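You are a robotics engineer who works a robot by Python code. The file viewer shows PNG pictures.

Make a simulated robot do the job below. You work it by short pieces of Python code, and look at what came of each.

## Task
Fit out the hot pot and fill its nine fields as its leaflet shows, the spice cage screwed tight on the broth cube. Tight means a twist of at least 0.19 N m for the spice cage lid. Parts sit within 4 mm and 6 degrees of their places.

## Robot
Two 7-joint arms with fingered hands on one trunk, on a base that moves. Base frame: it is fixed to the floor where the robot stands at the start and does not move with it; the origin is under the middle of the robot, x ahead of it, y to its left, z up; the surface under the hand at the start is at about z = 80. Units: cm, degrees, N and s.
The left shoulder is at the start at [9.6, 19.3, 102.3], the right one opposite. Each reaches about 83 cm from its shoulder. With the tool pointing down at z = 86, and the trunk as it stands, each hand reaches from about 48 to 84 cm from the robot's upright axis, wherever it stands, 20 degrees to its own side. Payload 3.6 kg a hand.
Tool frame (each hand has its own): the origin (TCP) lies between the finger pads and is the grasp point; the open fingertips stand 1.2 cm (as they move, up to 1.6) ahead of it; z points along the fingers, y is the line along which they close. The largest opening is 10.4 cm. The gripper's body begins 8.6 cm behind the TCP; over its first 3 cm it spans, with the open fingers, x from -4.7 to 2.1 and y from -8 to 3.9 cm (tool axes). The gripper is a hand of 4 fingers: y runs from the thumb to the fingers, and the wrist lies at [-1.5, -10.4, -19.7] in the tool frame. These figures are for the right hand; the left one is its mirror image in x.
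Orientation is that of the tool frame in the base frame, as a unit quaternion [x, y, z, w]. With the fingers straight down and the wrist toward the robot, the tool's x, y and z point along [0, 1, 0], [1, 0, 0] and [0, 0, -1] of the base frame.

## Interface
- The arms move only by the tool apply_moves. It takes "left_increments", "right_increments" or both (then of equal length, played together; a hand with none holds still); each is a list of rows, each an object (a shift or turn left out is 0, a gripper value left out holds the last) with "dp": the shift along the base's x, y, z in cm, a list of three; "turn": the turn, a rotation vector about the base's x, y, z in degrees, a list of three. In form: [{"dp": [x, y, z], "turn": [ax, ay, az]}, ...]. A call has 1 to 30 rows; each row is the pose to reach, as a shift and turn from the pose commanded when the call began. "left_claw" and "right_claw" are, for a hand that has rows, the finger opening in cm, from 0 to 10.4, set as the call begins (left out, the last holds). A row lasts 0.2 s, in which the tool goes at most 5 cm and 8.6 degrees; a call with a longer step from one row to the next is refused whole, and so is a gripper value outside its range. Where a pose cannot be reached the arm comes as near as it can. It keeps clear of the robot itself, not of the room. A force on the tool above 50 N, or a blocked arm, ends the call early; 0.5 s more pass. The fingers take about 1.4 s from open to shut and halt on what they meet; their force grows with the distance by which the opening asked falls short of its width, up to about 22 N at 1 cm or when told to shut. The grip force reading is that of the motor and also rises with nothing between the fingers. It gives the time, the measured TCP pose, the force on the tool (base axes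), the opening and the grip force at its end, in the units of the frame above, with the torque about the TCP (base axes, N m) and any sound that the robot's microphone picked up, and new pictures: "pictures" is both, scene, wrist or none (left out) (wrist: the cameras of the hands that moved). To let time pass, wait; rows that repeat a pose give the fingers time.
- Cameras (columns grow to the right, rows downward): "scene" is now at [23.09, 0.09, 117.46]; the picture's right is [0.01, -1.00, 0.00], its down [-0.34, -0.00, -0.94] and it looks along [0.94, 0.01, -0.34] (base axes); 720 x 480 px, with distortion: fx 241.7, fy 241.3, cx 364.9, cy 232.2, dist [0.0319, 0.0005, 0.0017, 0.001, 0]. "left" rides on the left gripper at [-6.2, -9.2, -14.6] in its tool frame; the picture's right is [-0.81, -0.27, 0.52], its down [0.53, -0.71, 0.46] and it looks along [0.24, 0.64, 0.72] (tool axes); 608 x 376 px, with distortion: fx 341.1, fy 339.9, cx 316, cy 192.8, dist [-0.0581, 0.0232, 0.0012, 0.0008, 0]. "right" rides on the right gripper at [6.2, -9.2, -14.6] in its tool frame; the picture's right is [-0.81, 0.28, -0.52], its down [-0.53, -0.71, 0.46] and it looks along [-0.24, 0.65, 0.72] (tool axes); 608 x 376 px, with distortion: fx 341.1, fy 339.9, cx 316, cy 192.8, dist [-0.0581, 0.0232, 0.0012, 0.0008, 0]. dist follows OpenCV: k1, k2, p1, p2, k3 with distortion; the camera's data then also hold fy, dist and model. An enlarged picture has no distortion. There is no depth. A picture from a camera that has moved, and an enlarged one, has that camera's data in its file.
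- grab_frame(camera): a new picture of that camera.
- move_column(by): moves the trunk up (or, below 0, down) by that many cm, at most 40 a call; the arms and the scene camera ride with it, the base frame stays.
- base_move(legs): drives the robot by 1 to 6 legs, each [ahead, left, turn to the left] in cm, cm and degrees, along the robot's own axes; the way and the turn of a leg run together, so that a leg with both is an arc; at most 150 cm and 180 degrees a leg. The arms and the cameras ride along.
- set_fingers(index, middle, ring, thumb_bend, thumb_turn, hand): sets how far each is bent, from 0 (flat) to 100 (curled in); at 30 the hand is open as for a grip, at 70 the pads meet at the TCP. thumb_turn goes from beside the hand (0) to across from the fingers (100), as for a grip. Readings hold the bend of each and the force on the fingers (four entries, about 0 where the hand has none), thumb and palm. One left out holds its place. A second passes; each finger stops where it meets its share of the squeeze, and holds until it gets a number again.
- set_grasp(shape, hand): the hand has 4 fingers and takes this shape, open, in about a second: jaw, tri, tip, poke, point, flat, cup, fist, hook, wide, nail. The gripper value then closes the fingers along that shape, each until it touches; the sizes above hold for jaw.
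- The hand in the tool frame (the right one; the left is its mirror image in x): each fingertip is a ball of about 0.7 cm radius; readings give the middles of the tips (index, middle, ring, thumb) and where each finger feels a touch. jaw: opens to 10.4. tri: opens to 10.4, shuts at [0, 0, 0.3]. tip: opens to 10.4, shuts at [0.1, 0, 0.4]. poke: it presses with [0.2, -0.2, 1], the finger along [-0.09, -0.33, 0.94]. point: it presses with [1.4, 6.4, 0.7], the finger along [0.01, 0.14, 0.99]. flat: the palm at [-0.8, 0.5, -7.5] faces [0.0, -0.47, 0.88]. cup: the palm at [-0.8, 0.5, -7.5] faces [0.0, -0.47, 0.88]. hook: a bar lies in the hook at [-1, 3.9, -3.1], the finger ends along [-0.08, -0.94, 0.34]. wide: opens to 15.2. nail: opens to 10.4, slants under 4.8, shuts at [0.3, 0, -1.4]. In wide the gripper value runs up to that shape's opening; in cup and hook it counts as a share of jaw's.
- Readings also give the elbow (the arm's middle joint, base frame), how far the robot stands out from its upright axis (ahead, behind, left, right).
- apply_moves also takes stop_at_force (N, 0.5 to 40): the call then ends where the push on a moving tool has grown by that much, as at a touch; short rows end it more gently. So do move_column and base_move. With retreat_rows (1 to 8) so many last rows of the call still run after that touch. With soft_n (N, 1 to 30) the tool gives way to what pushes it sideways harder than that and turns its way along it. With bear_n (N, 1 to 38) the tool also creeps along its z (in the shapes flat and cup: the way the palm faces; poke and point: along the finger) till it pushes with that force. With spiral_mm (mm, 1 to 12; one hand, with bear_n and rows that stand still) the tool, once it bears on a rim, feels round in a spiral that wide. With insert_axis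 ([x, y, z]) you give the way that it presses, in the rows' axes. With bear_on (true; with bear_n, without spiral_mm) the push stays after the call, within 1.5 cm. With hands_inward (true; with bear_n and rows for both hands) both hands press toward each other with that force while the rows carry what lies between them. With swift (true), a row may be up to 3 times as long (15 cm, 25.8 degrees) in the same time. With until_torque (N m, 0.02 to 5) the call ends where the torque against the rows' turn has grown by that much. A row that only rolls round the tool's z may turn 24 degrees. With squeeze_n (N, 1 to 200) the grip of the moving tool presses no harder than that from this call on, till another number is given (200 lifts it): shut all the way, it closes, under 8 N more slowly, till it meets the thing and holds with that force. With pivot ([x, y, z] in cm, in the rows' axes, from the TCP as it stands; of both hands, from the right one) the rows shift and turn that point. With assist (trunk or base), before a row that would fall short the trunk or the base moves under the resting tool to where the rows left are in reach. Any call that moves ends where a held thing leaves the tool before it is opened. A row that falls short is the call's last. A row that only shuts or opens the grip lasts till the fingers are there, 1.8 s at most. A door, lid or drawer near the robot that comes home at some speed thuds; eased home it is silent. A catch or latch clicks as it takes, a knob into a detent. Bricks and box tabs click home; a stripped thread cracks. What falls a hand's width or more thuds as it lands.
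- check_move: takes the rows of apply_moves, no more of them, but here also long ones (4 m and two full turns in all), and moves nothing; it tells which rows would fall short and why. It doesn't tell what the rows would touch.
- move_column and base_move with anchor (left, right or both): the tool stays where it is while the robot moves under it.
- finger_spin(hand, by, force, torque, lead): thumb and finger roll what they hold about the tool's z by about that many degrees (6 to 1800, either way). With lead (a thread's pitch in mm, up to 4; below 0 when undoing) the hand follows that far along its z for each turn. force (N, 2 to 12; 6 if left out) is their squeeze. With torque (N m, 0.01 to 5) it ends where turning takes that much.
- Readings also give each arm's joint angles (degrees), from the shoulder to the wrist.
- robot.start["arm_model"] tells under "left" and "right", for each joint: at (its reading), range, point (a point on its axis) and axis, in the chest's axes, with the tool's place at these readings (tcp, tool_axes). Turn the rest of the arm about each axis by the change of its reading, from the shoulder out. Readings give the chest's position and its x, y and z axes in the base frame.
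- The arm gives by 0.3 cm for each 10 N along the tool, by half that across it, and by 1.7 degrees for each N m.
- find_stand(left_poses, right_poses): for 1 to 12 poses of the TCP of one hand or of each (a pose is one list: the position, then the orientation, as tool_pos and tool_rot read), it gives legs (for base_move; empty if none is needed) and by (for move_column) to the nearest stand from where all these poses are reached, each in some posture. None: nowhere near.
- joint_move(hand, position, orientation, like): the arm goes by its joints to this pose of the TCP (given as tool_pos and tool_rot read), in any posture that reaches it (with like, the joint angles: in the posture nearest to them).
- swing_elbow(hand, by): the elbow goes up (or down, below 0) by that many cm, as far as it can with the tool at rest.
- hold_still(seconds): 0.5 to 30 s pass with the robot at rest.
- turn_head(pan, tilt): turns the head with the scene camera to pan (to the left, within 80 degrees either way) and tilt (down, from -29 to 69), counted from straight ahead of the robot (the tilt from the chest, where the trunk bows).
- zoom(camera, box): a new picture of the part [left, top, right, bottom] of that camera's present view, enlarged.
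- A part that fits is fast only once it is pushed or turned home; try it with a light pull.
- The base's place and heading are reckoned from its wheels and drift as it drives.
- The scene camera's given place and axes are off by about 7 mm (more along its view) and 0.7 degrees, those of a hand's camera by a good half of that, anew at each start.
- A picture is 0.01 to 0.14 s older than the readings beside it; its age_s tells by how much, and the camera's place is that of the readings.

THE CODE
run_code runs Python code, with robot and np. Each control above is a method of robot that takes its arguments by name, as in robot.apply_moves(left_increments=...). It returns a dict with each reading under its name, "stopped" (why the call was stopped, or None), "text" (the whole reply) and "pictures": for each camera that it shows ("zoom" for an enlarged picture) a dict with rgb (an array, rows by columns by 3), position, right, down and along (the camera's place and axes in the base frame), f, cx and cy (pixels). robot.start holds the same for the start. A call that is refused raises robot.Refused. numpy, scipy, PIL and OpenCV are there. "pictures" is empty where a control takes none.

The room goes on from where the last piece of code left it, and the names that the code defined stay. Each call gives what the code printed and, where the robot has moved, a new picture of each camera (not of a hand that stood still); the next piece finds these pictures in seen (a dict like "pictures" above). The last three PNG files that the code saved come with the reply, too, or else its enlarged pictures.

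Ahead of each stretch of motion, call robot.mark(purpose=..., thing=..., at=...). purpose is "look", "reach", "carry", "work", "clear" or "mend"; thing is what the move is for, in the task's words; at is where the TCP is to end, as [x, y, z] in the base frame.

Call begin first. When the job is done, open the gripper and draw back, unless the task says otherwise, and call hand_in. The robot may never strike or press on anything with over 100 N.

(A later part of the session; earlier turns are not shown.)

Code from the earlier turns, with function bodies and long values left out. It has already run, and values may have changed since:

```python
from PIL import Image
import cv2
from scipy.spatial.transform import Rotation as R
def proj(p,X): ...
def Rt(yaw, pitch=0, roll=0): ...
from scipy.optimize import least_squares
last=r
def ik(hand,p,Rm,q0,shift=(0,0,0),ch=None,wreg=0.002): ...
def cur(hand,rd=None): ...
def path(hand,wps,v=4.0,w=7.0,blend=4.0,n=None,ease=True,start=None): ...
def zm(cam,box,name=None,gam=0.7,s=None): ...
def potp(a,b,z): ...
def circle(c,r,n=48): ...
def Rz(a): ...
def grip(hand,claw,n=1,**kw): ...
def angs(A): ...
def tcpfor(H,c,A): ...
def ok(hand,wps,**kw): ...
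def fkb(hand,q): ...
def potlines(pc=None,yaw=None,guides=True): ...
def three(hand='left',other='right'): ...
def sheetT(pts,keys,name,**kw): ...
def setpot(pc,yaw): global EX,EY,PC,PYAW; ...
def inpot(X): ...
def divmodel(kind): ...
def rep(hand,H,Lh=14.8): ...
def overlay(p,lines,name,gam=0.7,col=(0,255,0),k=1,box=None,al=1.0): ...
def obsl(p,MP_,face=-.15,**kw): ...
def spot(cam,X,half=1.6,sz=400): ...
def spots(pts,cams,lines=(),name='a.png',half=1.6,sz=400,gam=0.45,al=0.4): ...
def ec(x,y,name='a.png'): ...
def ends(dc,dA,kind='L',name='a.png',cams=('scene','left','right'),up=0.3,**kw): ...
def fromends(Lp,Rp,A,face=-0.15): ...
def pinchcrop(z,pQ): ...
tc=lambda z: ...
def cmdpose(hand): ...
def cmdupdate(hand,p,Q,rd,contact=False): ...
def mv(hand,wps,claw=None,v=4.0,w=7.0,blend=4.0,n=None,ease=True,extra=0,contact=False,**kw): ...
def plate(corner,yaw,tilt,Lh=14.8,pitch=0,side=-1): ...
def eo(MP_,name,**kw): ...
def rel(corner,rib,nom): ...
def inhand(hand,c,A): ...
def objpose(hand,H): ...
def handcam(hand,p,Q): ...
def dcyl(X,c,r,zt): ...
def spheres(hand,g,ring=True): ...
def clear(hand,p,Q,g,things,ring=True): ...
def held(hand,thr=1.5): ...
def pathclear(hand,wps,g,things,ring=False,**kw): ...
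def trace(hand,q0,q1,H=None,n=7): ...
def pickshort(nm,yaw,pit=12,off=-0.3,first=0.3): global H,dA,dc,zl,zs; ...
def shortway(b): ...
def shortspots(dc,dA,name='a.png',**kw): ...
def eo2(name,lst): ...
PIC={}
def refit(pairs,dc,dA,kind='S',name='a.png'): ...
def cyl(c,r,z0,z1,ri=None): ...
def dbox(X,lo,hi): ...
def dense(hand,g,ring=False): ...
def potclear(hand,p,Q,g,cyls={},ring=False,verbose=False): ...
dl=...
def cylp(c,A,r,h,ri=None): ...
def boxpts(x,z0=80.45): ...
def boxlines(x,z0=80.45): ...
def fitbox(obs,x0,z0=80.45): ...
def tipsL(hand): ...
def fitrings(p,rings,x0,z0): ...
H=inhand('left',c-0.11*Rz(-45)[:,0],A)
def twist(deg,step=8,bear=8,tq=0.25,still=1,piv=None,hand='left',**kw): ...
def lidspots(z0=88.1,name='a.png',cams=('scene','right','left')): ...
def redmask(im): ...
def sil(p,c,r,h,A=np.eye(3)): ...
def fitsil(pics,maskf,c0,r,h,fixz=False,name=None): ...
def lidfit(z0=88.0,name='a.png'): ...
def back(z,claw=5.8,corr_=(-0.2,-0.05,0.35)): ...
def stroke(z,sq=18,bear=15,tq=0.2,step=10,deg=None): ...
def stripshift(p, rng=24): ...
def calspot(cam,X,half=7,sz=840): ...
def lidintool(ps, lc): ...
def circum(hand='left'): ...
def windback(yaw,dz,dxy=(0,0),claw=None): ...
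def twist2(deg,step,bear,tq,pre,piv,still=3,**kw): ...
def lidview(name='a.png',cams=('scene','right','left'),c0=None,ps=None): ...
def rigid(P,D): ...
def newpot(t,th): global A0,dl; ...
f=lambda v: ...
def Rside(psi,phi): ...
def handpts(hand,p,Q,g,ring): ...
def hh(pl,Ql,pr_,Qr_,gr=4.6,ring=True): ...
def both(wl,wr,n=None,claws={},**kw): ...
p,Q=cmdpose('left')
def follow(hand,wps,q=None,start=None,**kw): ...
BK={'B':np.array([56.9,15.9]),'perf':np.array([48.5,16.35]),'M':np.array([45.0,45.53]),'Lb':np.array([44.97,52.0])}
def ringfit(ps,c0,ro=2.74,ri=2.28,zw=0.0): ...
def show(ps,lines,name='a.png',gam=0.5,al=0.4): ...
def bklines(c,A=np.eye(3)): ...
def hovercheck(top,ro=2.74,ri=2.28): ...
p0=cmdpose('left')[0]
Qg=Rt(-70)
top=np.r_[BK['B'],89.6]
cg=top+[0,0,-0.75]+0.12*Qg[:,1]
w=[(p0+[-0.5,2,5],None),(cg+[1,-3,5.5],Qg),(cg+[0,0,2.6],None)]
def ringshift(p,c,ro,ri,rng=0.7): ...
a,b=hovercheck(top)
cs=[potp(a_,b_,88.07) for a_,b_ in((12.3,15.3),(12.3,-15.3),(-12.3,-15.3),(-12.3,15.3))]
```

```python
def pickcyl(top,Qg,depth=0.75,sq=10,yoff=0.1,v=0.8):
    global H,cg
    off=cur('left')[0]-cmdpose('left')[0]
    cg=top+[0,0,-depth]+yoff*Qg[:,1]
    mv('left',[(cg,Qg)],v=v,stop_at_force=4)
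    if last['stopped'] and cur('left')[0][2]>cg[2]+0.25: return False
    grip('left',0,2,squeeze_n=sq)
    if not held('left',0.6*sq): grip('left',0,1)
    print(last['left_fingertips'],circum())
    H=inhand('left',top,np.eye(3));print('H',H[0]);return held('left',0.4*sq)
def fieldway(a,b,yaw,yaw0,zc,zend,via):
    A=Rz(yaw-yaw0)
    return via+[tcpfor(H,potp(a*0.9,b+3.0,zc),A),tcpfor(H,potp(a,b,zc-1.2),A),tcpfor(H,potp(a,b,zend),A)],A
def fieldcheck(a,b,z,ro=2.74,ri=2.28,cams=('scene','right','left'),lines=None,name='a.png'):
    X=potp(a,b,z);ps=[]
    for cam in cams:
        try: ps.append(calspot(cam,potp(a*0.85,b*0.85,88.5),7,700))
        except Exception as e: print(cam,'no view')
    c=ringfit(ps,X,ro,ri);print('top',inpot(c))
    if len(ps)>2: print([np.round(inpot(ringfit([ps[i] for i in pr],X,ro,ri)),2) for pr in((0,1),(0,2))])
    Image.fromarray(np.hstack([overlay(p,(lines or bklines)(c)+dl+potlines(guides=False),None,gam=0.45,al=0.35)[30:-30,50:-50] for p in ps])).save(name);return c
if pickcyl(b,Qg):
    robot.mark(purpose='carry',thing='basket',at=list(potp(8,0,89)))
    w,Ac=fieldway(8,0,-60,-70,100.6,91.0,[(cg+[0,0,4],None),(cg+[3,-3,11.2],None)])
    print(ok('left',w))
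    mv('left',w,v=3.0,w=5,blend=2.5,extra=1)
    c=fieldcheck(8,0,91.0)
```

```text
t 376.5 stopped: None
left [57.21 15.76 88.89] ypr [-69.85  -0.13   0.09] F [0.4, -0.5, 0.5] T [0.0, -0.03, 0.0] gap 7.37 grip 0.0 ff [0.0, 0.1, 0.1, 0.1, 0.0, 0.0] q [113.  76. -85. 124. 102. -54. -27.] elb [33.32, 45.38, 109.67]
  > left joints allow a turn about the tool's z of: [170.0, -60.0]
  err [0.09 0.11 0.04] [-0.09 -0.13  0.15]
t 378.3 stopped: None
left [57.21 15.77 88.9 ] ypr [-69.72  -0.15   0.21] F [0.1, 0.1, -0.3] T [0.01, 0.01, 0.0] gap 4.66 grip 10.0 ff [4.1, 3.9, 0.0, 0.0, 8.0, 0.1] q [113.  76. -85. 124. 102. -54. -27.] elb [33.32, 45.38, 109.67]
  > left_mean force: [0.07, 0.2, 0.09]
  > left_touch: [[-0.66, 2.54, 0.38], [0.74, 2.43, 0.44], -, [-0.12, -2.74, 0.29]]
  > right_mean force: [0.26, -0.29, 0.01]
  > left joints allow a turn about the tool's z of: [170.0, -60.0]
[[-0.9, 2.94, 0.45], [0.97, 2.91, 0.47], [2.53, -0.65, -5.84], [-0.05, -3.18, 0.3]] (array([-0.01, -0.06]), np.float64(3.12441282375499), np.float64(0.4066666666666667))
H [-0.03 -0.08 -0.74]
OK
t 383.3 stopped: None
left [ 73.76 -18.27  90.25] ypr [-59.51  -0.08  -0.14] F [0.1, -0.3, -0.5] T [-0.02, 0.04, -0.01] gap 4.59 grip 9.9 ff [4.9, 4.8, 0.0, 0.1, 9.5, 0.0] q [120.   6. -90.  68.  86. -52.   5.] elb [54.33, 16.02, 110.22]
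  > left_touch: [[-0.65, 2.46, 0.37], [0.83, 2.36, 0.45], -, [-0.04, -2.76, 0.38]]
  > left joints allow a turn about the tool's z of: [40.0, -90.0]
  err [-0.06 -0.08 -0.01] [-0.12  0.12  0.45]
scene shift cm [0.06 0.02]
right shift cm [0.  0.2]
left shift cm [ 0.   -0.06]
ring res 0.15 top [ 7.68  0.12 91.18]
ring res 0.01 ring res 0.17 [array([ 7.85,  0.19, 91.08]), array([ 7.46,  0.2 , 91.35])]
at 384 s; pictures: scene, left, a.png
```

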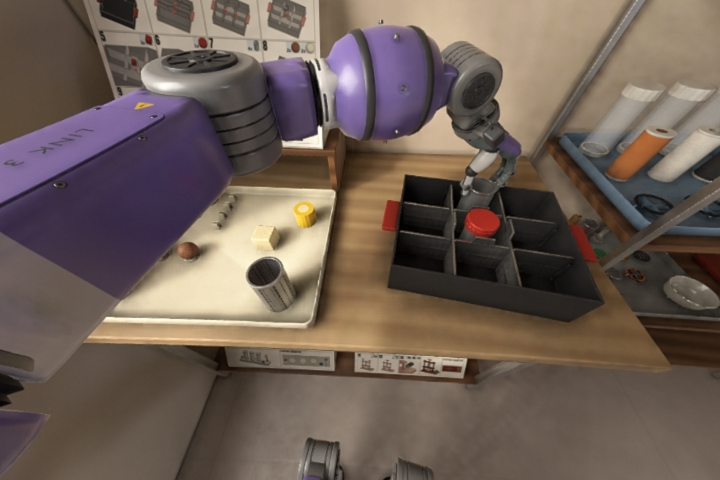

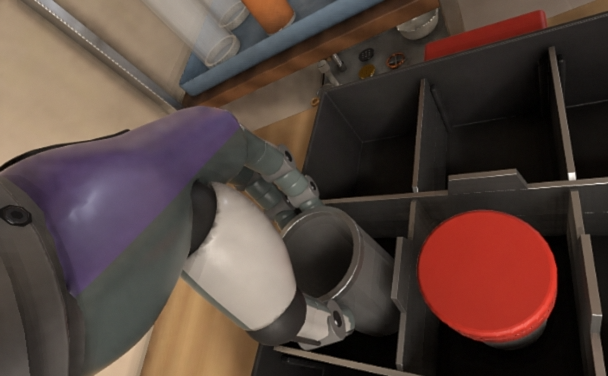

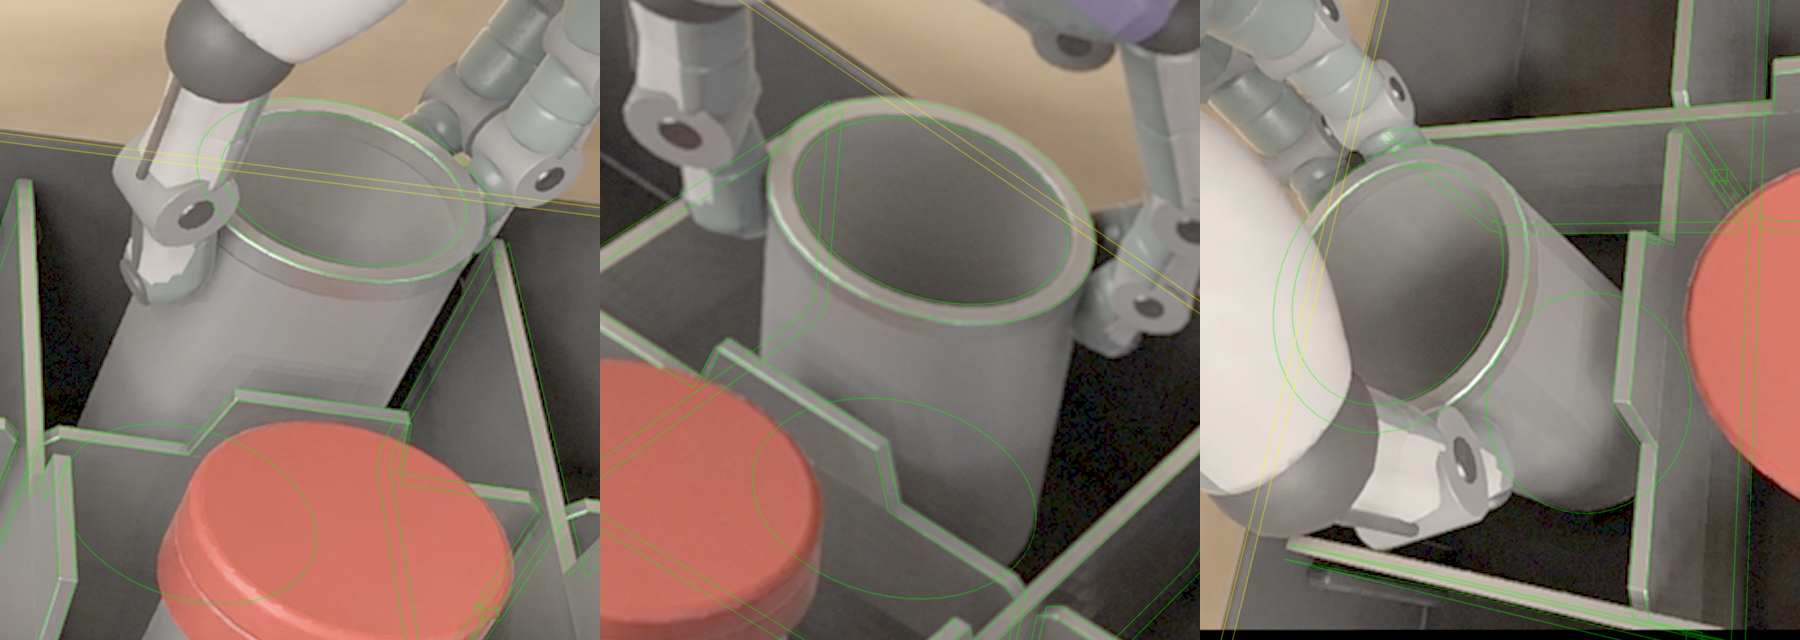

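```python
def setdown(c,a,b,zfloor_top,v=0.3):
    p,Q=cmdpose('left');d=potp(a,b,zfloor_top)-c
    mv('left',[(p+d*[1,1,0.3],None),(p+d+[0,0,-0.3],None)],v=v,blend=0.1,stop_at_force=2.5,contact=True)
    return last['stopped'] or last['left_ft_force'][2]>0.6 
def letgo(thing,claw,up=2.6):
    p0=cmdpose('left')[0]
    robot.mark(purpose='clear',thing=thing,at=list(p0+[0,0,up]))
    grip('left',claw,1);mv('left',[(p0+[0,0,up],None)],v=0.9,ease=False);return p0
print(setdown(potp(7.82,0.12,91.1),8.02,0,89.77))
p0=letgo('basket',5.9)
Qg=Rt(-92);top=np.r_[BK['perf'],89.6];cg=top+[0,0,-0.75]
robot.mark(purpose='reach',thing='basket',at=list(cg))
w=[(p0+[-1.5,3,5],None),(cg+[3,-4,5.5],Qg),(cg+[0,0,2.6],None)];print(ok('left',w))
mv('left',w,claw=7.4)
a,b=hovercheck(top)
c=fieldcheck(8,0,89.77,cams=('scene','right'),name='b.png')
```

```text
t 388.3 stopped: stopped in row 8 (left hand): the force on the tool changed by as much as was asked; the commanded pose now lies on the row's line, as far along as the tool got
left [ 74.06 -18.19  88.82] ypr [-59.62   0.03  -0.11] F [0.7, -0.2, 0.8] T [-0.04, 0.01, -0.04] gap 4.59 grip 9.8 ff [5.0, 4.7, 0.1, 0.0, 9.6, 0.0] q [119.   5. -90.  67.  85. -51.   4.] elb [53.92, 15.47, 109.48]
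  > left_touch: [[-0.74, 2.53, 0.37], [0.75, 2.29, 0.33], -, [0.05, -2.77, 0.27]]
  > left joints allow a turn about the tool's z of: [40.0, -90.0]
  > stopped in row 8 (left hand): the force on the tool changed by as much as was asked; the commanded pose now lies on the row's line, as far along as the tool got
  err [0.05 0.14 0.19] [0.01 0.12 0.25]
stopped in row 8 (left hand): the force on the tool changed by as much as was asked; the commanded pose now lies on the row's line, as far along as the tool got
t 389.7 stopped: None
left [ 74.06 -18.19  88.79] ypr [-59.62   0.03  -0.11] F [0.1, -0.5, 0.0] T [0.01, -0.05, 0.03] gap 5.86 grip 0.2 ff [0.1, 0.1, 0.1, 0.0, 0.0, 0.0] q [119.   5. -90.  67.  85. -51.   4.] elb [53.92, 15.47, 109.48]
  > left_mean force: [0.02, -0.03, 0.36]
  > right_mean force: [0.07, -0.11, 0.2]
  > left joints allow a turn about the tool's z of: [40.0, -90.0]
t 390.8 stopped: None
left [ 73.88 -18.26  91.49] ypr [-59.62  -0.11  -0.03] F [-0.2, 0.2, 0.2] T [-0.02, 0.02, 0.03] gap 5.86 grip 0.0 ff [0.0, 0.0, 0.0, 0.0, 0.0, 0.0] q [121.   5. -88.  67.  86. -54.   4.] elb [54.25, 15.76, 111.05]
  > left joints allow a turn about the tool's z of: [40.0, -90.0]
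  err [-0.18 -0.07  0.07] [-0.08 -0.14  0.  ]
OK
t 394.1 stopped: None
left [48.56 16.06 91.47] ypr [-92.06  -0.11   0.  ] F [0.3, 0.2, -0.8] T [0.03, -0.01, -0.02] gap 7.4 grip 0.0 ff [0.0, 0.0, 0.0, 0.0, 0.0, 0.1] q [112.  83. -79. 133. 116. -65. -48.] elb [29.57, 46.71, 110.36]
  > left joints allow a turn about the tool's z of: [170.0, -30.0]
  err [ 0.06 -0.29  0.02] [-0.11  0.   -0.06]
ring res 0.0 ring res 0.0 scene [48.61 16.44 89.6 ] left [48.65 16.18 89.6 ]
scene shift cm [0.06 0.02]
right shift cm [0.  0.2]
ring res 0.0 top [ 8.07  0.12 89.79]
at 396 s; pictures: scene, left, a.png, b.png
```

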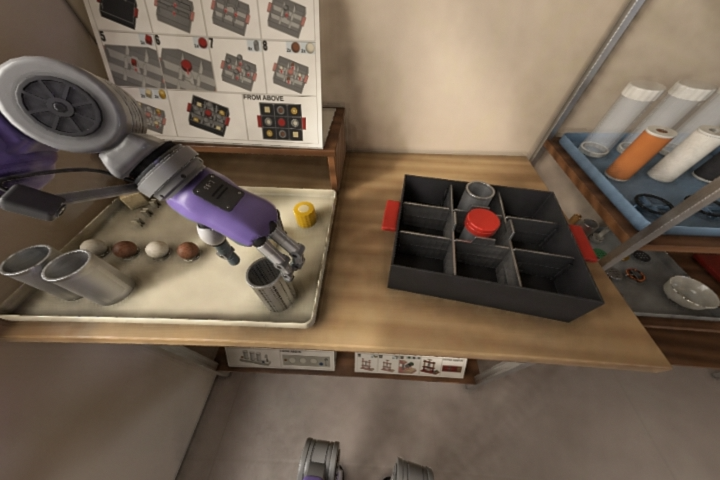

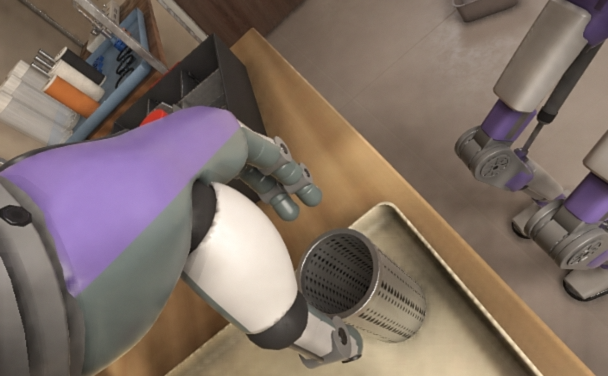

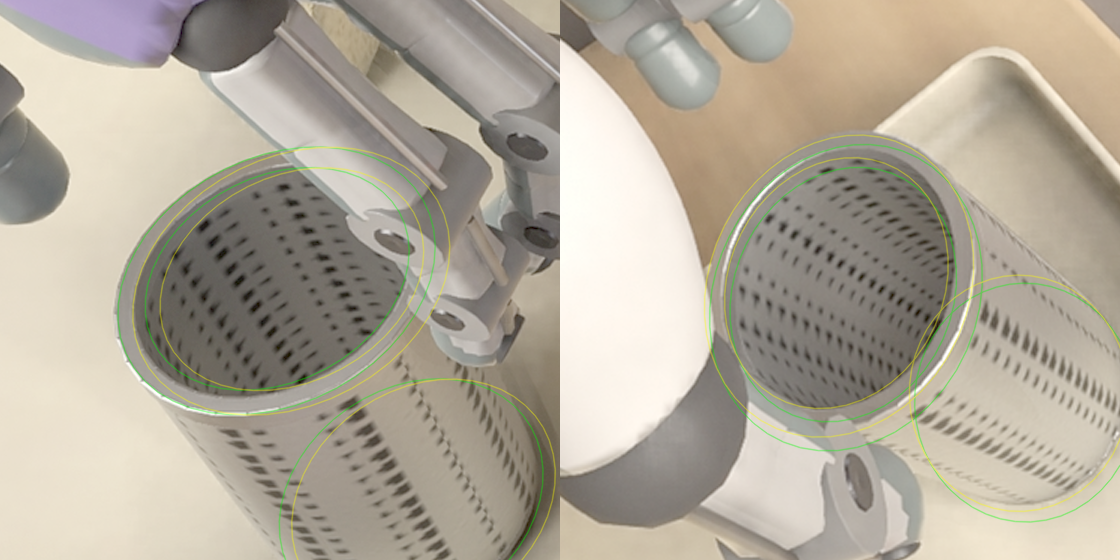

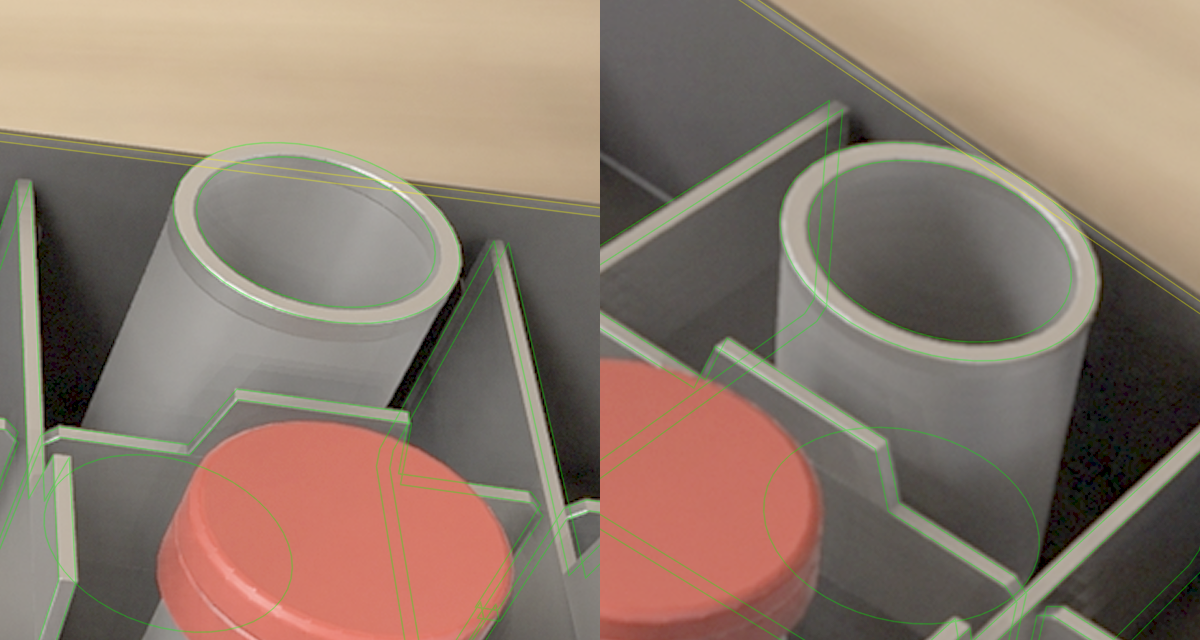

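```python
if pickcyl(b,Qg):
    robot.mark(purpose='carry',thing='basket',at=list(potp(-8,0,89)))
    w,Ac=fieldway(-8,0,-75,-92,100.4,91.0,[(cg+[0,0,4],None),(cg+[2,-4,10.8],None)])
    print(ok('left',w))
    if ok('left',w)=='OK':
        mv('left',w,v=3.0,w=5,blend=2.5,extra=1)
        c=fieldcheck(-8,0,91.0)
```

```text
t 399.2 stopped: None
left [48.58 16.06 89.05] ypr [-92.06   0.     0.  ] F [0.8, -0.3, 0.3] T [0.02, -0.03, -0.01] gap 7.4 grip 0.1 ff [0.1, 0.0, 0.0, 0.1, 0.0, 0.0] q [108.  82. -81. 132. 113. -62. -50.] elb [29.7, 46.73, 109.9]
  > left joints allow a turn about the tool's z of: [180.0, -30.0]
  err [-0.06 -0.02  0.2 ] [ 0.   -0.   -0.06]
t 401.4 stopped: None
left [48.58 16.07 89.05] ypr [-92.06   0.     0.  ] F [-0.6, -0.1, -0.2] T [-0.03, 0.03, -0.01] gap 4.55 grip 10.2 ff [5.2, 4.7, 0.0, 0.0, 9.6, 0.0] q [108.  82. -81. 132. 113. -62. -50.] elb [29.7, 46.73, 109.9]
  > left_mean force: [-0.14, -0.11, 0.02]
  > left_touch: [[-0.78, 2.36, 0.47], [0.85, 2.29, 0.44], -, [-0.19, -2.84, 0.24]]
  > right_mean force: [0.09, 0.17, -0.18]
  > left joints allow a turn about the tool's z of: [180.0, -30.0]
[[-0.87, 2.9, 0.4], [0.91, 2.8, 0.34], [2.53, -0.66, -6.1], [-0.02, -3.25, 0.31]] (array([-0.15, -0.13]), np.float64(3.118712100560533), np.float64(0.35000000000000003))
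H [ 0.02 -0.1  -0.7 ]
OK
t 406.3 stopped: None
left [ 57.72 -17.92  90.21] ypr [-75.3    0.11   0.01] F [1.3, -0.4, -0.3] T [0.01, -0.03, 0.0] gap 4.51 grip 9.5 ff [5.1, 4.2, 0.1, 0.1, 8.7, 0.0] q [123.  15. -93. 105.  79. -52.  19.] elb [53.58, 21.34, 111.13]
  > left_touch: [[-0.73, 2.37, 0.39], [0.79, 2.28, 0.41], -, [-0.21, -2.8, 0.29]]
  > left joints allow a turn about the tool's z of: [120.0, -130.0]
  err [-0.05 -0.08 -0.09] [ 0.11  0.01 -0.28]
scene shift cm [0.1  0.69]
right shift cm [0.   0.14]
left shift cm [-0.62 -0.57]
ring res 0.67 top [-8.14  0.22 90.99]
ring res 0.5 ring res 0.03 [array([-8.05,  0.22, 91.12]), array([-11.06,   2.33,  95.29])]
at 407 s; pictures: scene, left, a.png
```

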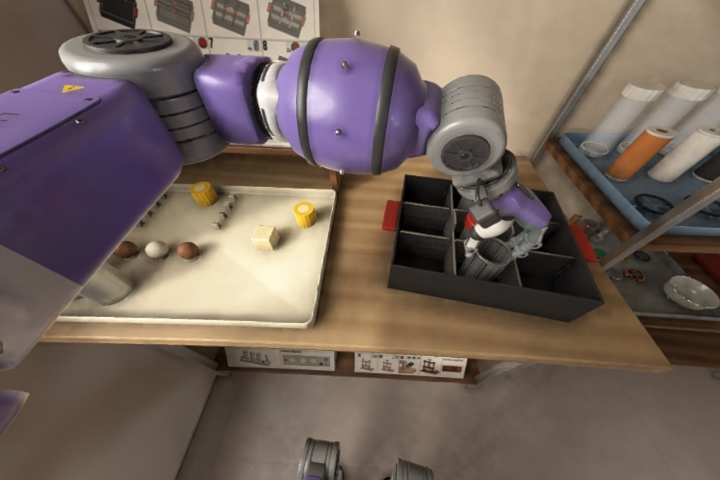

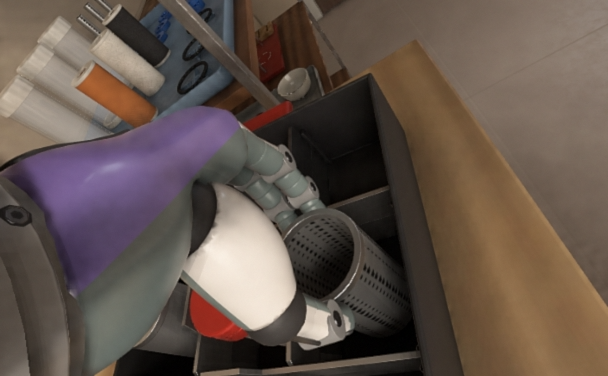

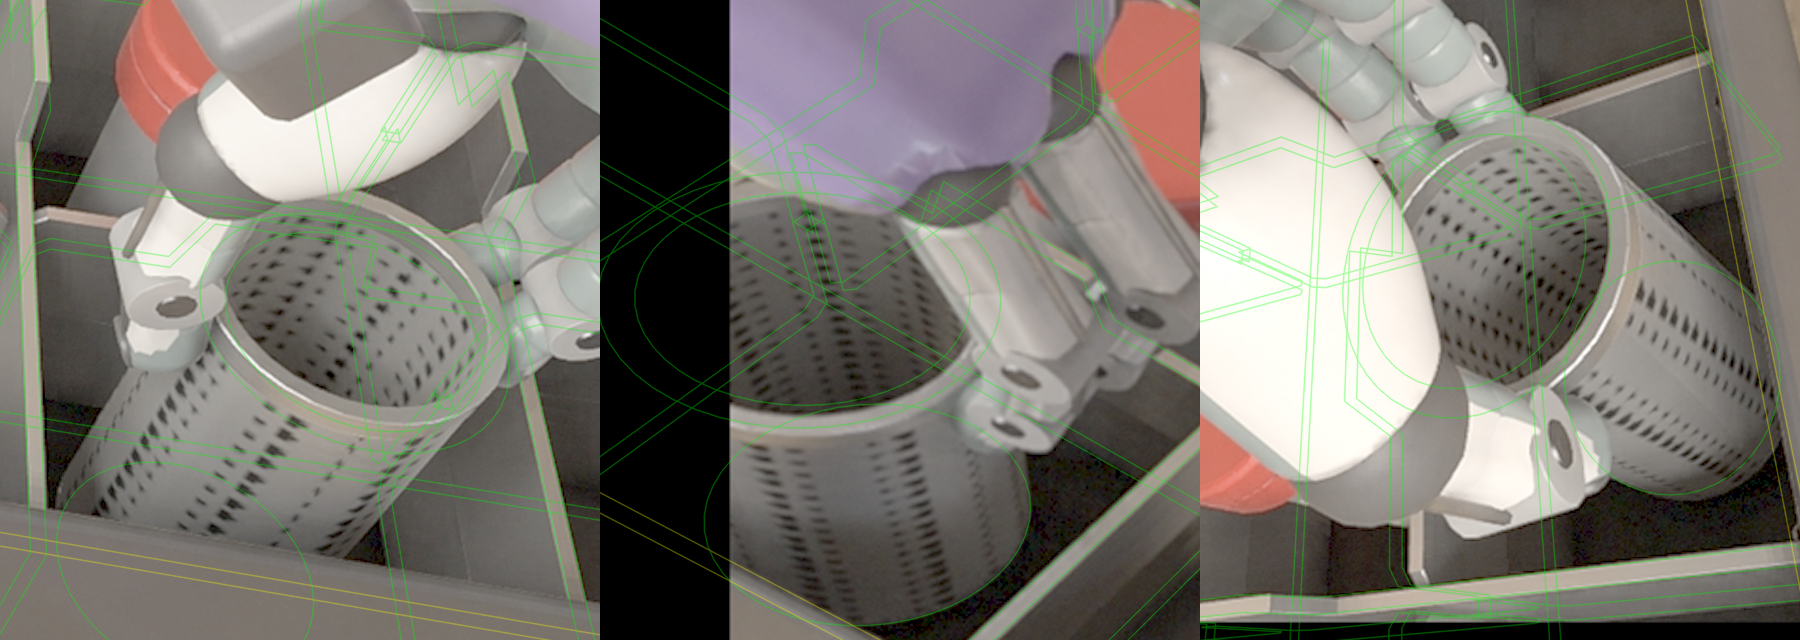

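```python
RS=np.array([0.03,0.17])
def fixspot(cam,X,half=6,sz=640):
    p=spot(cam,X,half,sz)
    if p is None: return None
    p=dict(p)
    if cam=='right': k=sz/2/half;p['cx']+=RS[0]*k;p['cy']+=RS[1]*k
    return p
def fieldcheck(a,b,z,ro=2.74,ri=2.28,cams=('scene','right'),lines=None,name='a.png',zw=0.0):
    X=potp(a,b,z);ps=[p for p in(fixspot(cam,X-[0,0,1.5]) for cam in cams) if p is not None]
    c=ringfit(ps,X,ro,ri,zw=zw if len(ps)>1 else 5);print('top',inpot(c),'scene only',inpot(ringfit(ps[:1],X,ro,ri,zw=5)))
    Image.fromarray(np.hstack([overlay(p,(lines or bklines)(c)+dl+potlines(guides=False),None,gam=0.45,al=0.35) for p in ps])).save(name);return c
c=fieldcheck(-8,0,91.0)
```

```text
ring res 0.11 ring res 0.0 top [-8.23  0.19 91.06] scene only [-8.06  0.16 91.  ]
at 409 s; pictures: a.png
```

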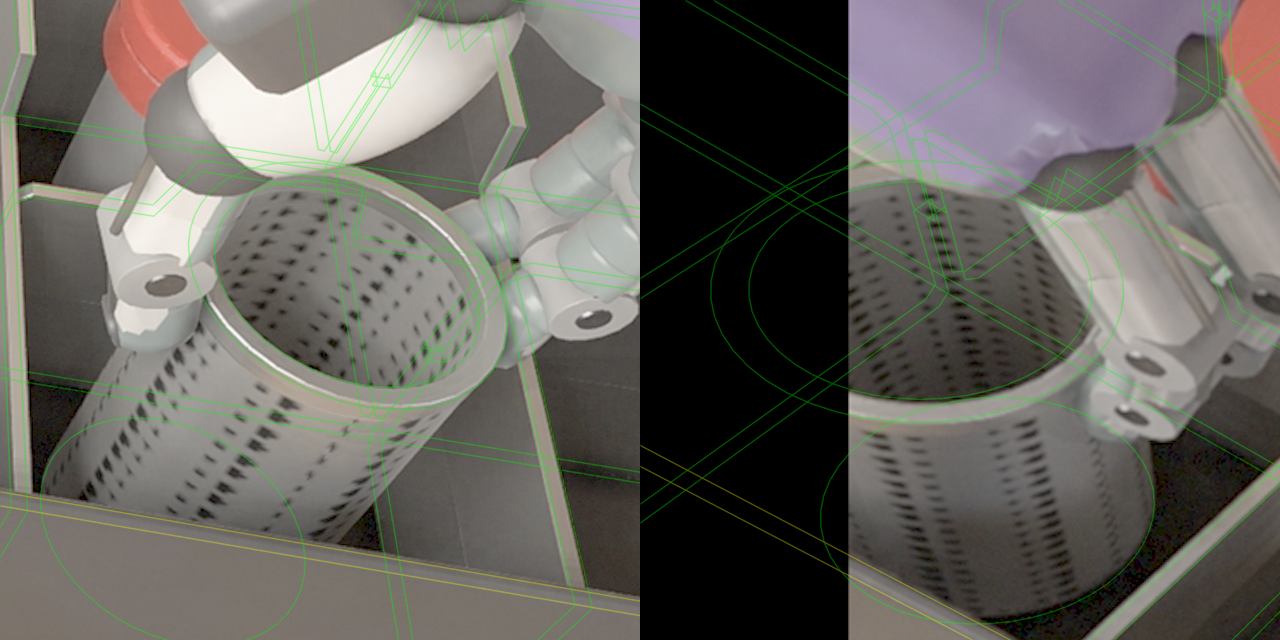

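```python
setdown(potp(-8.13,0.2,91.03),-8.02,0,89.77)
p0=letgo('basket',5.9)
Qg=Rt(-5);top=np.r_[BK['M'],89.6];cg=top+[0,0,-0.75]
robot.mark(purpose='reach',thing='basket',at=list(cg))
w=[(p0+[1,4,4.5],None),([58,20,95],Rt(-50)),(cg+[2,-3,5],Rt(-10)),(cg+[0,0,2.6],Qg)];print(ok('left',w),follow('left',w))
if ok('left',w)=='OK':
    mv('left',w,claw=7.4)
    a,b=hovercheck(top)
c=fieldcheck(-8,0,89.77,name='b.png')
```

```text
t 413.6 stopped: stopped in row 8 (left hand): the force on the tool changed by as much as was asked; the commanded pose now lies on the row's line, as far along as the tool got
left [ 57.9  -17.96  89.06] ypr [-75.3    0.11   0.01] F [-0.1, -0.1, 0.7] T [-0.01, 0.04, 0.04] gap 4.51 grip 9.9 ff [5.3, 4.2, 0.0, 0.1, 8.8, 0.0] q [121.  15. -94. 105.  77. -51.  19.] elb [53.88, 21.08, 110.89]
  > left_touch: [[-0.69, 2.33, 0.36], [0.83, 2.32, 0.41], -, [-0.17, -2.76, 0.35]]
  > left joints allow a turn about the tool's z of: [120.0, -130.0]
  > stopped in row 8 (left hand): the force on the tool changed by as much as was asked; the commanded pose now lies on the row's line, as far along as the tool got
  err [0.03 0.1  0.34] [ 0.09  0.01 -0.22]
t 415.0 stopped: None
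left [ 57.91 -17.96  89.03] ypr [-75.3    0.11   0.01] F [0.5, 0.2, 0.3] T [0.01, -0.04, 0.01] gap 5.93 grip 0.0 ff [0.0, 0.0, 0.0, 0.1, 0.0, 0.0] q [121.  15. -94. 105.  77. -51.  19.] elb [53.88, 21.08, 110.89]
  > left_mean force: [0.09, -0.14, 0.32]
  > right_mean force: [-0.09, 0.04, 0.06]
  > left joints allow a turn about the tool's z of: [120.0, -130.0]
t 416.1 stopped: None
left [ 57.83 -17.98  91.67] ypr [-75.3    0.11   0.01] F [0.9, -0.1, 0.2] T [-0.01, 0.01, 0.01] gap 5.93 grip 0.1 ff [0.1, 0.1, 0.0, 0.1, 0.0, 0.0] q [124.  15. -91. 105.  80. -53.  18.] elb [53.93, 21.27, 111.71]
  > left joints allow a turn about the tool's z of: [110.0, -130.0]
  err [-0.07 -0.02  0.01] [0. 0. 0.]
OK (np.float64(0.0), array([126., 128., -92., 123.,  96., -56., -12.]))
t 421.3 stopped: None
left [44.77 45.45 91.31] ypr [-4.94  0.01  0.16] F [-0.5, 0.1, -0.1] T [-0.01, -0.01, -0.01] gap 7.47 grip 0.0 ff [0.0, 0.1, 0.0, 0.0, 0.0, 0.1] q [127. 128. -92. 123.  95. -56. -12.] elb [6.11, 42.6, 109.81]
  > left joints allow a turn about the tool's z of: [120.0, -110.0]
  err [-0.23 -0.08 -0.14] [ 0.16 -0.01  0.06]
ring res 0.0 ring res 0.0 scene [45.06 45.66 89.6 ] left [45.24 45.62 89.6 ]
ring res 0.02 ring res 0.0 top [-8.07  0.04 89.8 ] scene only [-8.07  0.03 89.77]
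at 423 s; pictures: scene, left, a.png, b.png
```

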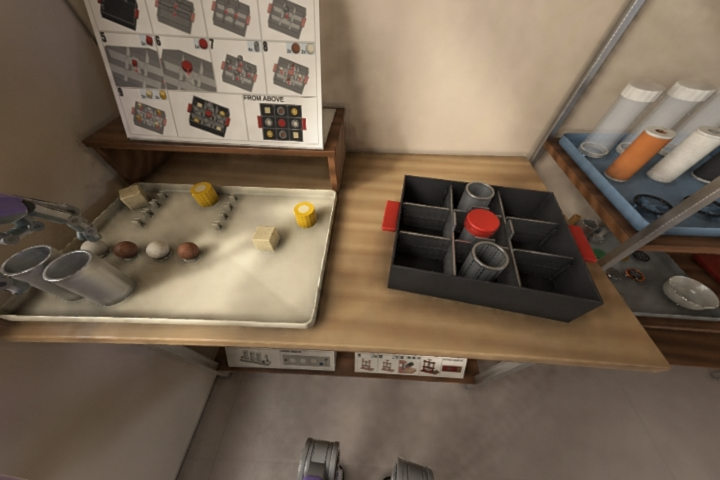

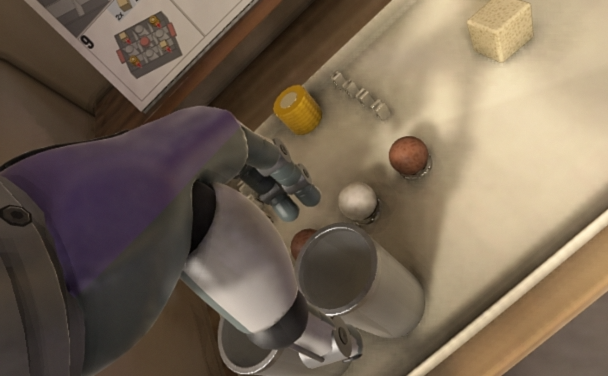

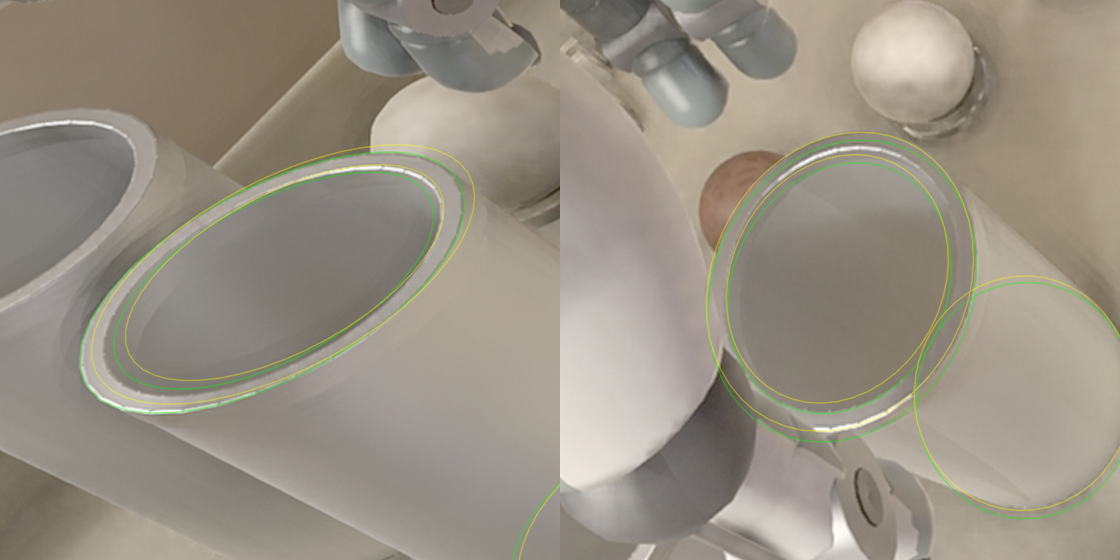

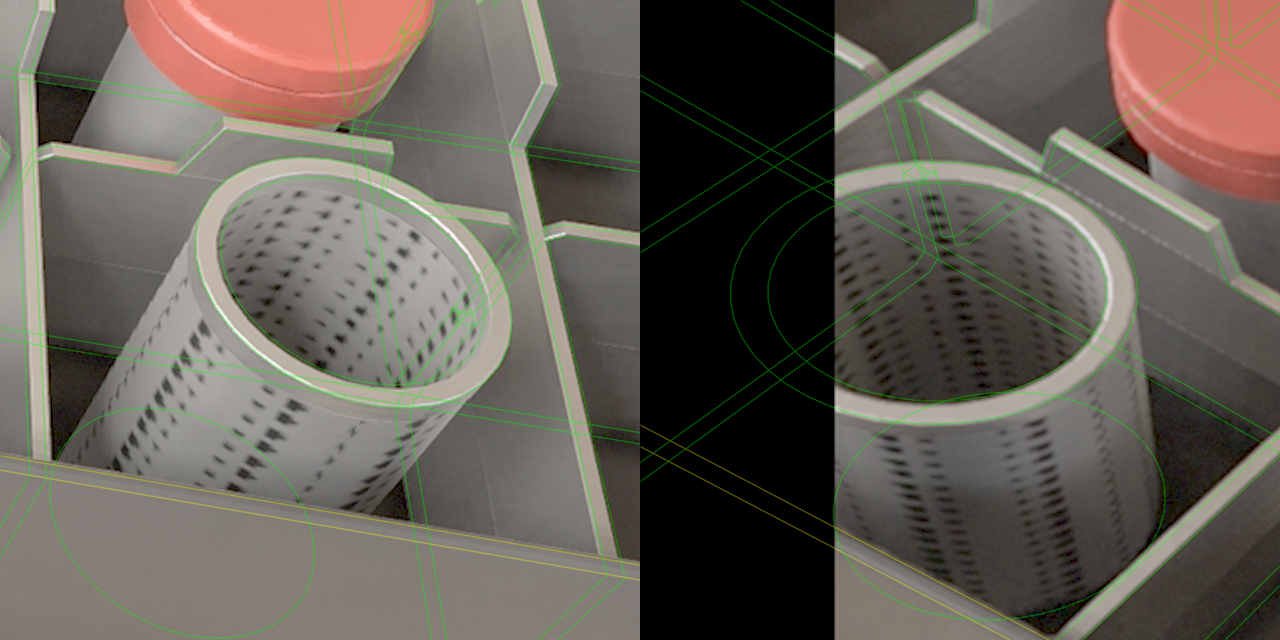

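```python
PIC['l_M']=zm('left',[250,0,608,260],s=3.5)
if pickcyl(b,Qg):
    robot.mark(purpose='carry',thing='basket',at=list(potp(0,-10,89)))
    w,Ac=fieldway(0,-10,-65,-5,101.3,91.0,[(cg+[0,-0.2,3],None),(cg+[2.5,-3,8.5],None),([60,19,100.3],Rt(-48))])
    print(ok('left',w),follow('left',w))
    if ok('left',w)=='OK':
        mv('left',w,v=3.6,w=6,blend=2.5)
        c=fieldcheck(0,-10,91.0)
```

```text
t 428.5 stopped: None
left [45.39 45.76 88.81] ypr [-4.94  0.09  0.24] F [0.0, 0.2, -0.9] T [-0.01, 0.0, -0.01] gap 7.47 grip 0.0 ff [0.0, 0.0, 0.1, 0.1, 0.0, 0.0] q [126. 127. -97. 122.  93. -51. -12.] elb [6.79, 42.86, 109.77]
  > left joints allow a turn about the tool's z of: [140.0, -120.0]
  err [ 0.05  0.15 -0.04] [0.25 0.07 0.06]
t 430.5 stopped: None
left [45.39 45.76 88.81] ypr [-4.94  0.09  0.24] F [-0.4, 0.5, -0.1] T [0.0, -0.03, -0.04] gap 4.44 grip 9.9 ff [3.5, 4.7, 0.0, 0.0, 8.8, 0.0] q [126. 127. -97. 122.  93. -52. -12.] elb [6.79, 42.86, 109.77]
  > left_mean force: [-0.1, -0.05, 0.27]
  > left_touch: [[-0.78, 2.49, 0.37], [0.7, 2.3, 0.42], -, [-0.09, -2.73, 0.31]]
  > right_mean force: [0.1, 0.04, -0.15]
  > left joints allow a turn about the tool's z of: [140.0, -120.0]
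[[-0.88, 2.98, 0.38], [0.9, 2.72, 0.46], [2.44, -0.68, -5.74], [-0.01, -3.2, 0.37]] (array([-0.42, -0.11]), np.float64(3.1205560287714427), np.float64(0.4033333333333333))
H [-0.04 -0.11 -0.76]
OK (np.float64(0.0), array([120.,  -6., -91.,  71.,  79., -53.,  16.]))
t 438.1 stopped: None
left [ 65.67 -28.04  90.23] ypr [-64.93   0.07  -0.34] F [0.9, 0.7, -0.5] T [0.01, 0.0, 0.04] gap 4.33 grip 10.5 ff [4.3, 5.4, 0.0, 0.0, 9.4, 0.0] q [121.  -6. -91.  71.  81. -53.  16.] elb [53.65, 9.47, 110.69]
  > left_touch: [[-0.78, 2.51, 0.37], [0.71, 2.29, 0.4], -, [-0.06, -2.7, 0.33]]
  > left joints allow a turn about the tool's z of: [40.0, -60.0]
  err [ 0.08 -0.03 -0.01] [-0.12  0.38  0.06]
ring res 0.02 ring res 0.0 top [-0.17 -9.95 91.09] scene only [ -0.09 -10.03  91.  ]
at 439 s; pictures: scene, left, a.png
```

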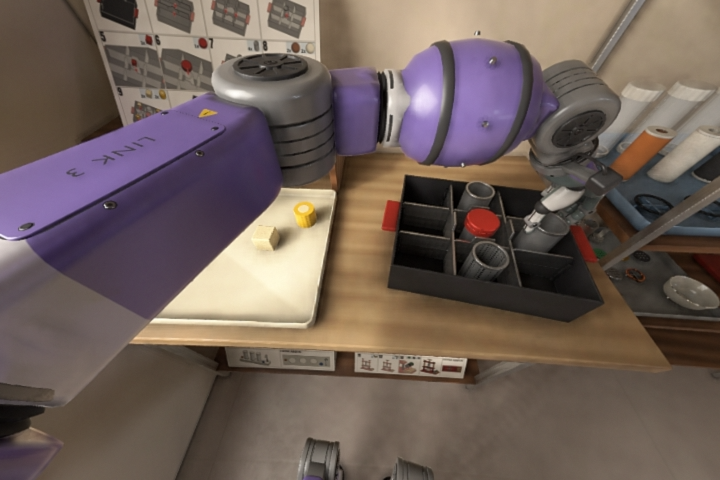

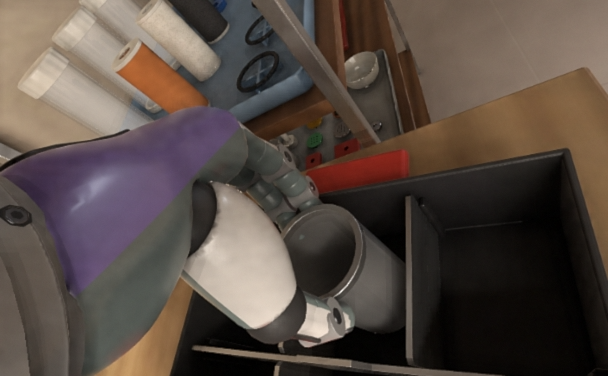

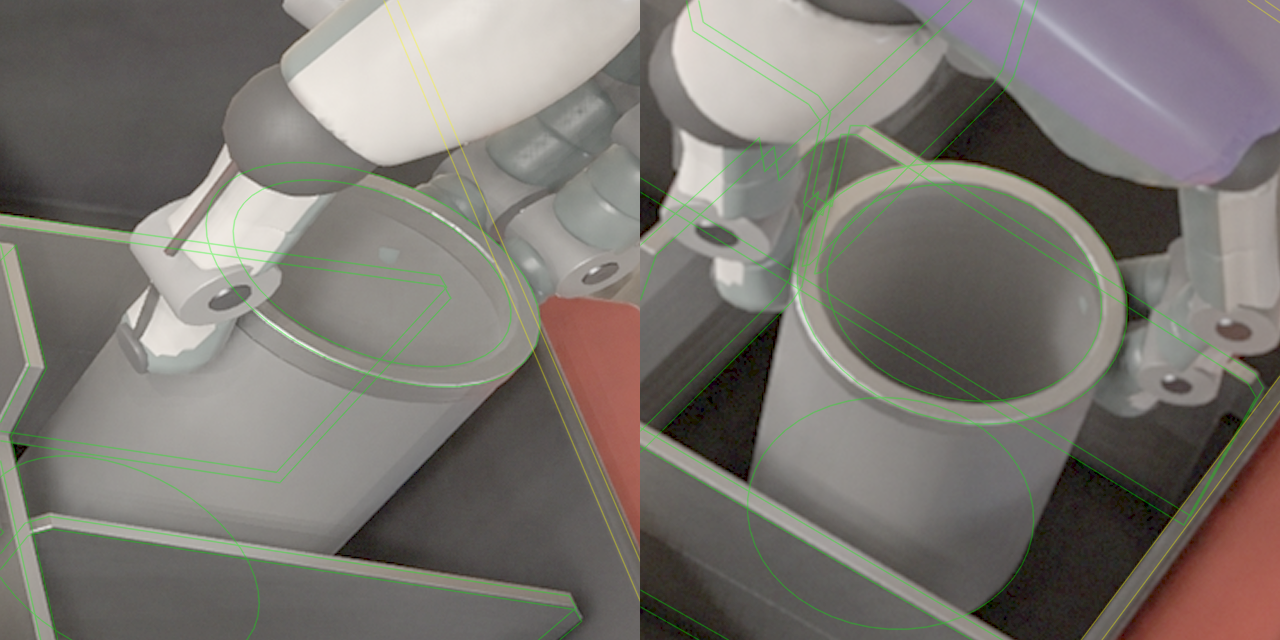

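```python
setdown(potp(-0.14,-9.97,91.06),0,-10.02,89.77)
p0=letgo('basket',5.9)
Qg=Rt(-5);top=np.r_[BK['Lb'],89.6];cg=top+[0.25,0.1,-0.75]
robot.mark(purpose='reach',thing='basket',at=list(cg))
w=[(p0+[0,3,5],None),([59,20,95],Rt(-48)),(cg+[2,-4,5],Rt(-10)),(cg+[0,0,2.6],Qg)];print(ok('left',w),follow('left',w))
if ok('left',w)=='OK':
    mv('left',w,claw=7.4)
    a,b=hovercheck(top)
c=fieldcheck(0,-10,89.77,name='b.png')
```

```text
t 442.8 stopped: stopped in row 8 (left hand): the force on the tool changed by as much as was asked; the commanded pose now lies on the row's line, as far along as the tool got
left [ 65.69 -28.13  88.92] ypr [-65.04   0.07  -0.34] F [0.1, 0.5, 0.9] T [0.0, 0.0, -0.04] gap 4.33 grip 10.6 ff [4.5, 5.4, 0.0, 0.1, 9.7, 0.0] q [120.  -7. -92.  70.  80. -52.  15.] elb [53.36, 9.53, 109.7]
  > left_touch: [[-0.78, 2.46, 0.35], [0.75, 2.35, 0.35], -, [-0.07, -2.7, 0.27]]
  > left joints allow a turn about the tool's z of: [40.0, -60.0]
  > stopped in row 8 (left hand): the force on the tool changed by as much as was asked; the commanded pose now lies on the row's line, as far along as the tool got
  err [-0.05 -0.06  0.27] [-0.1   0.3  -0.07]
t 444.4 stopped: None
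left [ 65.7  -28.13  88.9 ] ypr [-64.93   0.07  -0.34] F [0.1, -0.7, 0.6] T [0.02, -0.03, 0.0] gap 6.02 grip 0.2 ff [0.0, 0.1, 0.0, 0.0, 0.1, 0.0] q [120.  -7. -92.  70.  80. -52.  15.] elb [53.36, 9.53, 109.7]
  > left_mean force: [0.04, -0.07, 0.32]
  > right_mean force: [0.06, -0.07, 0.12]
  > left joints allow a turn about the tool's z of: [40.0, -60.0]
t 445.5 stopped: None
left [ 65.71 -28.04  91.5 ] ypr [-64.93   0.07  -0.34] F [-0.4, 0.4, -0.2] T [-0.01, 0.03, -0.01] gap 6.02 grip 0.1 ff [0.0, 0.1, 0.1, 0.1, 0.0, 0.0] q [122.  -7. -90.  70.  81. -54.  15.] elb [53.65, 9.23, 111.09]
  > left joints allow a turn about the tool's z of: [40.0, -60.0]
  err [ 0.02  0.09 -0.02] [0.   0.   0.11]
OK (np.float64(0.0), array([126., 124., -92., 108., 103., -58., -25.]))
t 451.9 stopped: None
left [45.47 52.07 91.41] ypr [-4.78 -0.15  0.33] F [0.0, -0.1, 0.2] T [0.0, 0.02, 0.0] gap 7.6 grip 0.1 ff [0.0, 0.1, 0.0, 0.0, 0.0, 0.0] q [127. 124. -92. 108. 102. -58. -24.] elb [7.78, 43.86, 109.98]
  > left joints allow a turn about the tool's z of: [100.0, -130.0]
  err [ 0.25 -0.03 -0.04] [ 0.32 -0.18  0.22]
ring res 0.0 ring res 0.0 scene [44.97 52.13 89.6 ] left [45.16 51.95 89.6 ]
ring res 0.02 ring res 0.0 top [ -0.18 -10.02  89.87] scene only [ -0.05 -10.11  89.77]
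at 453 s; pictures: scene, left, a.png, b.png
```

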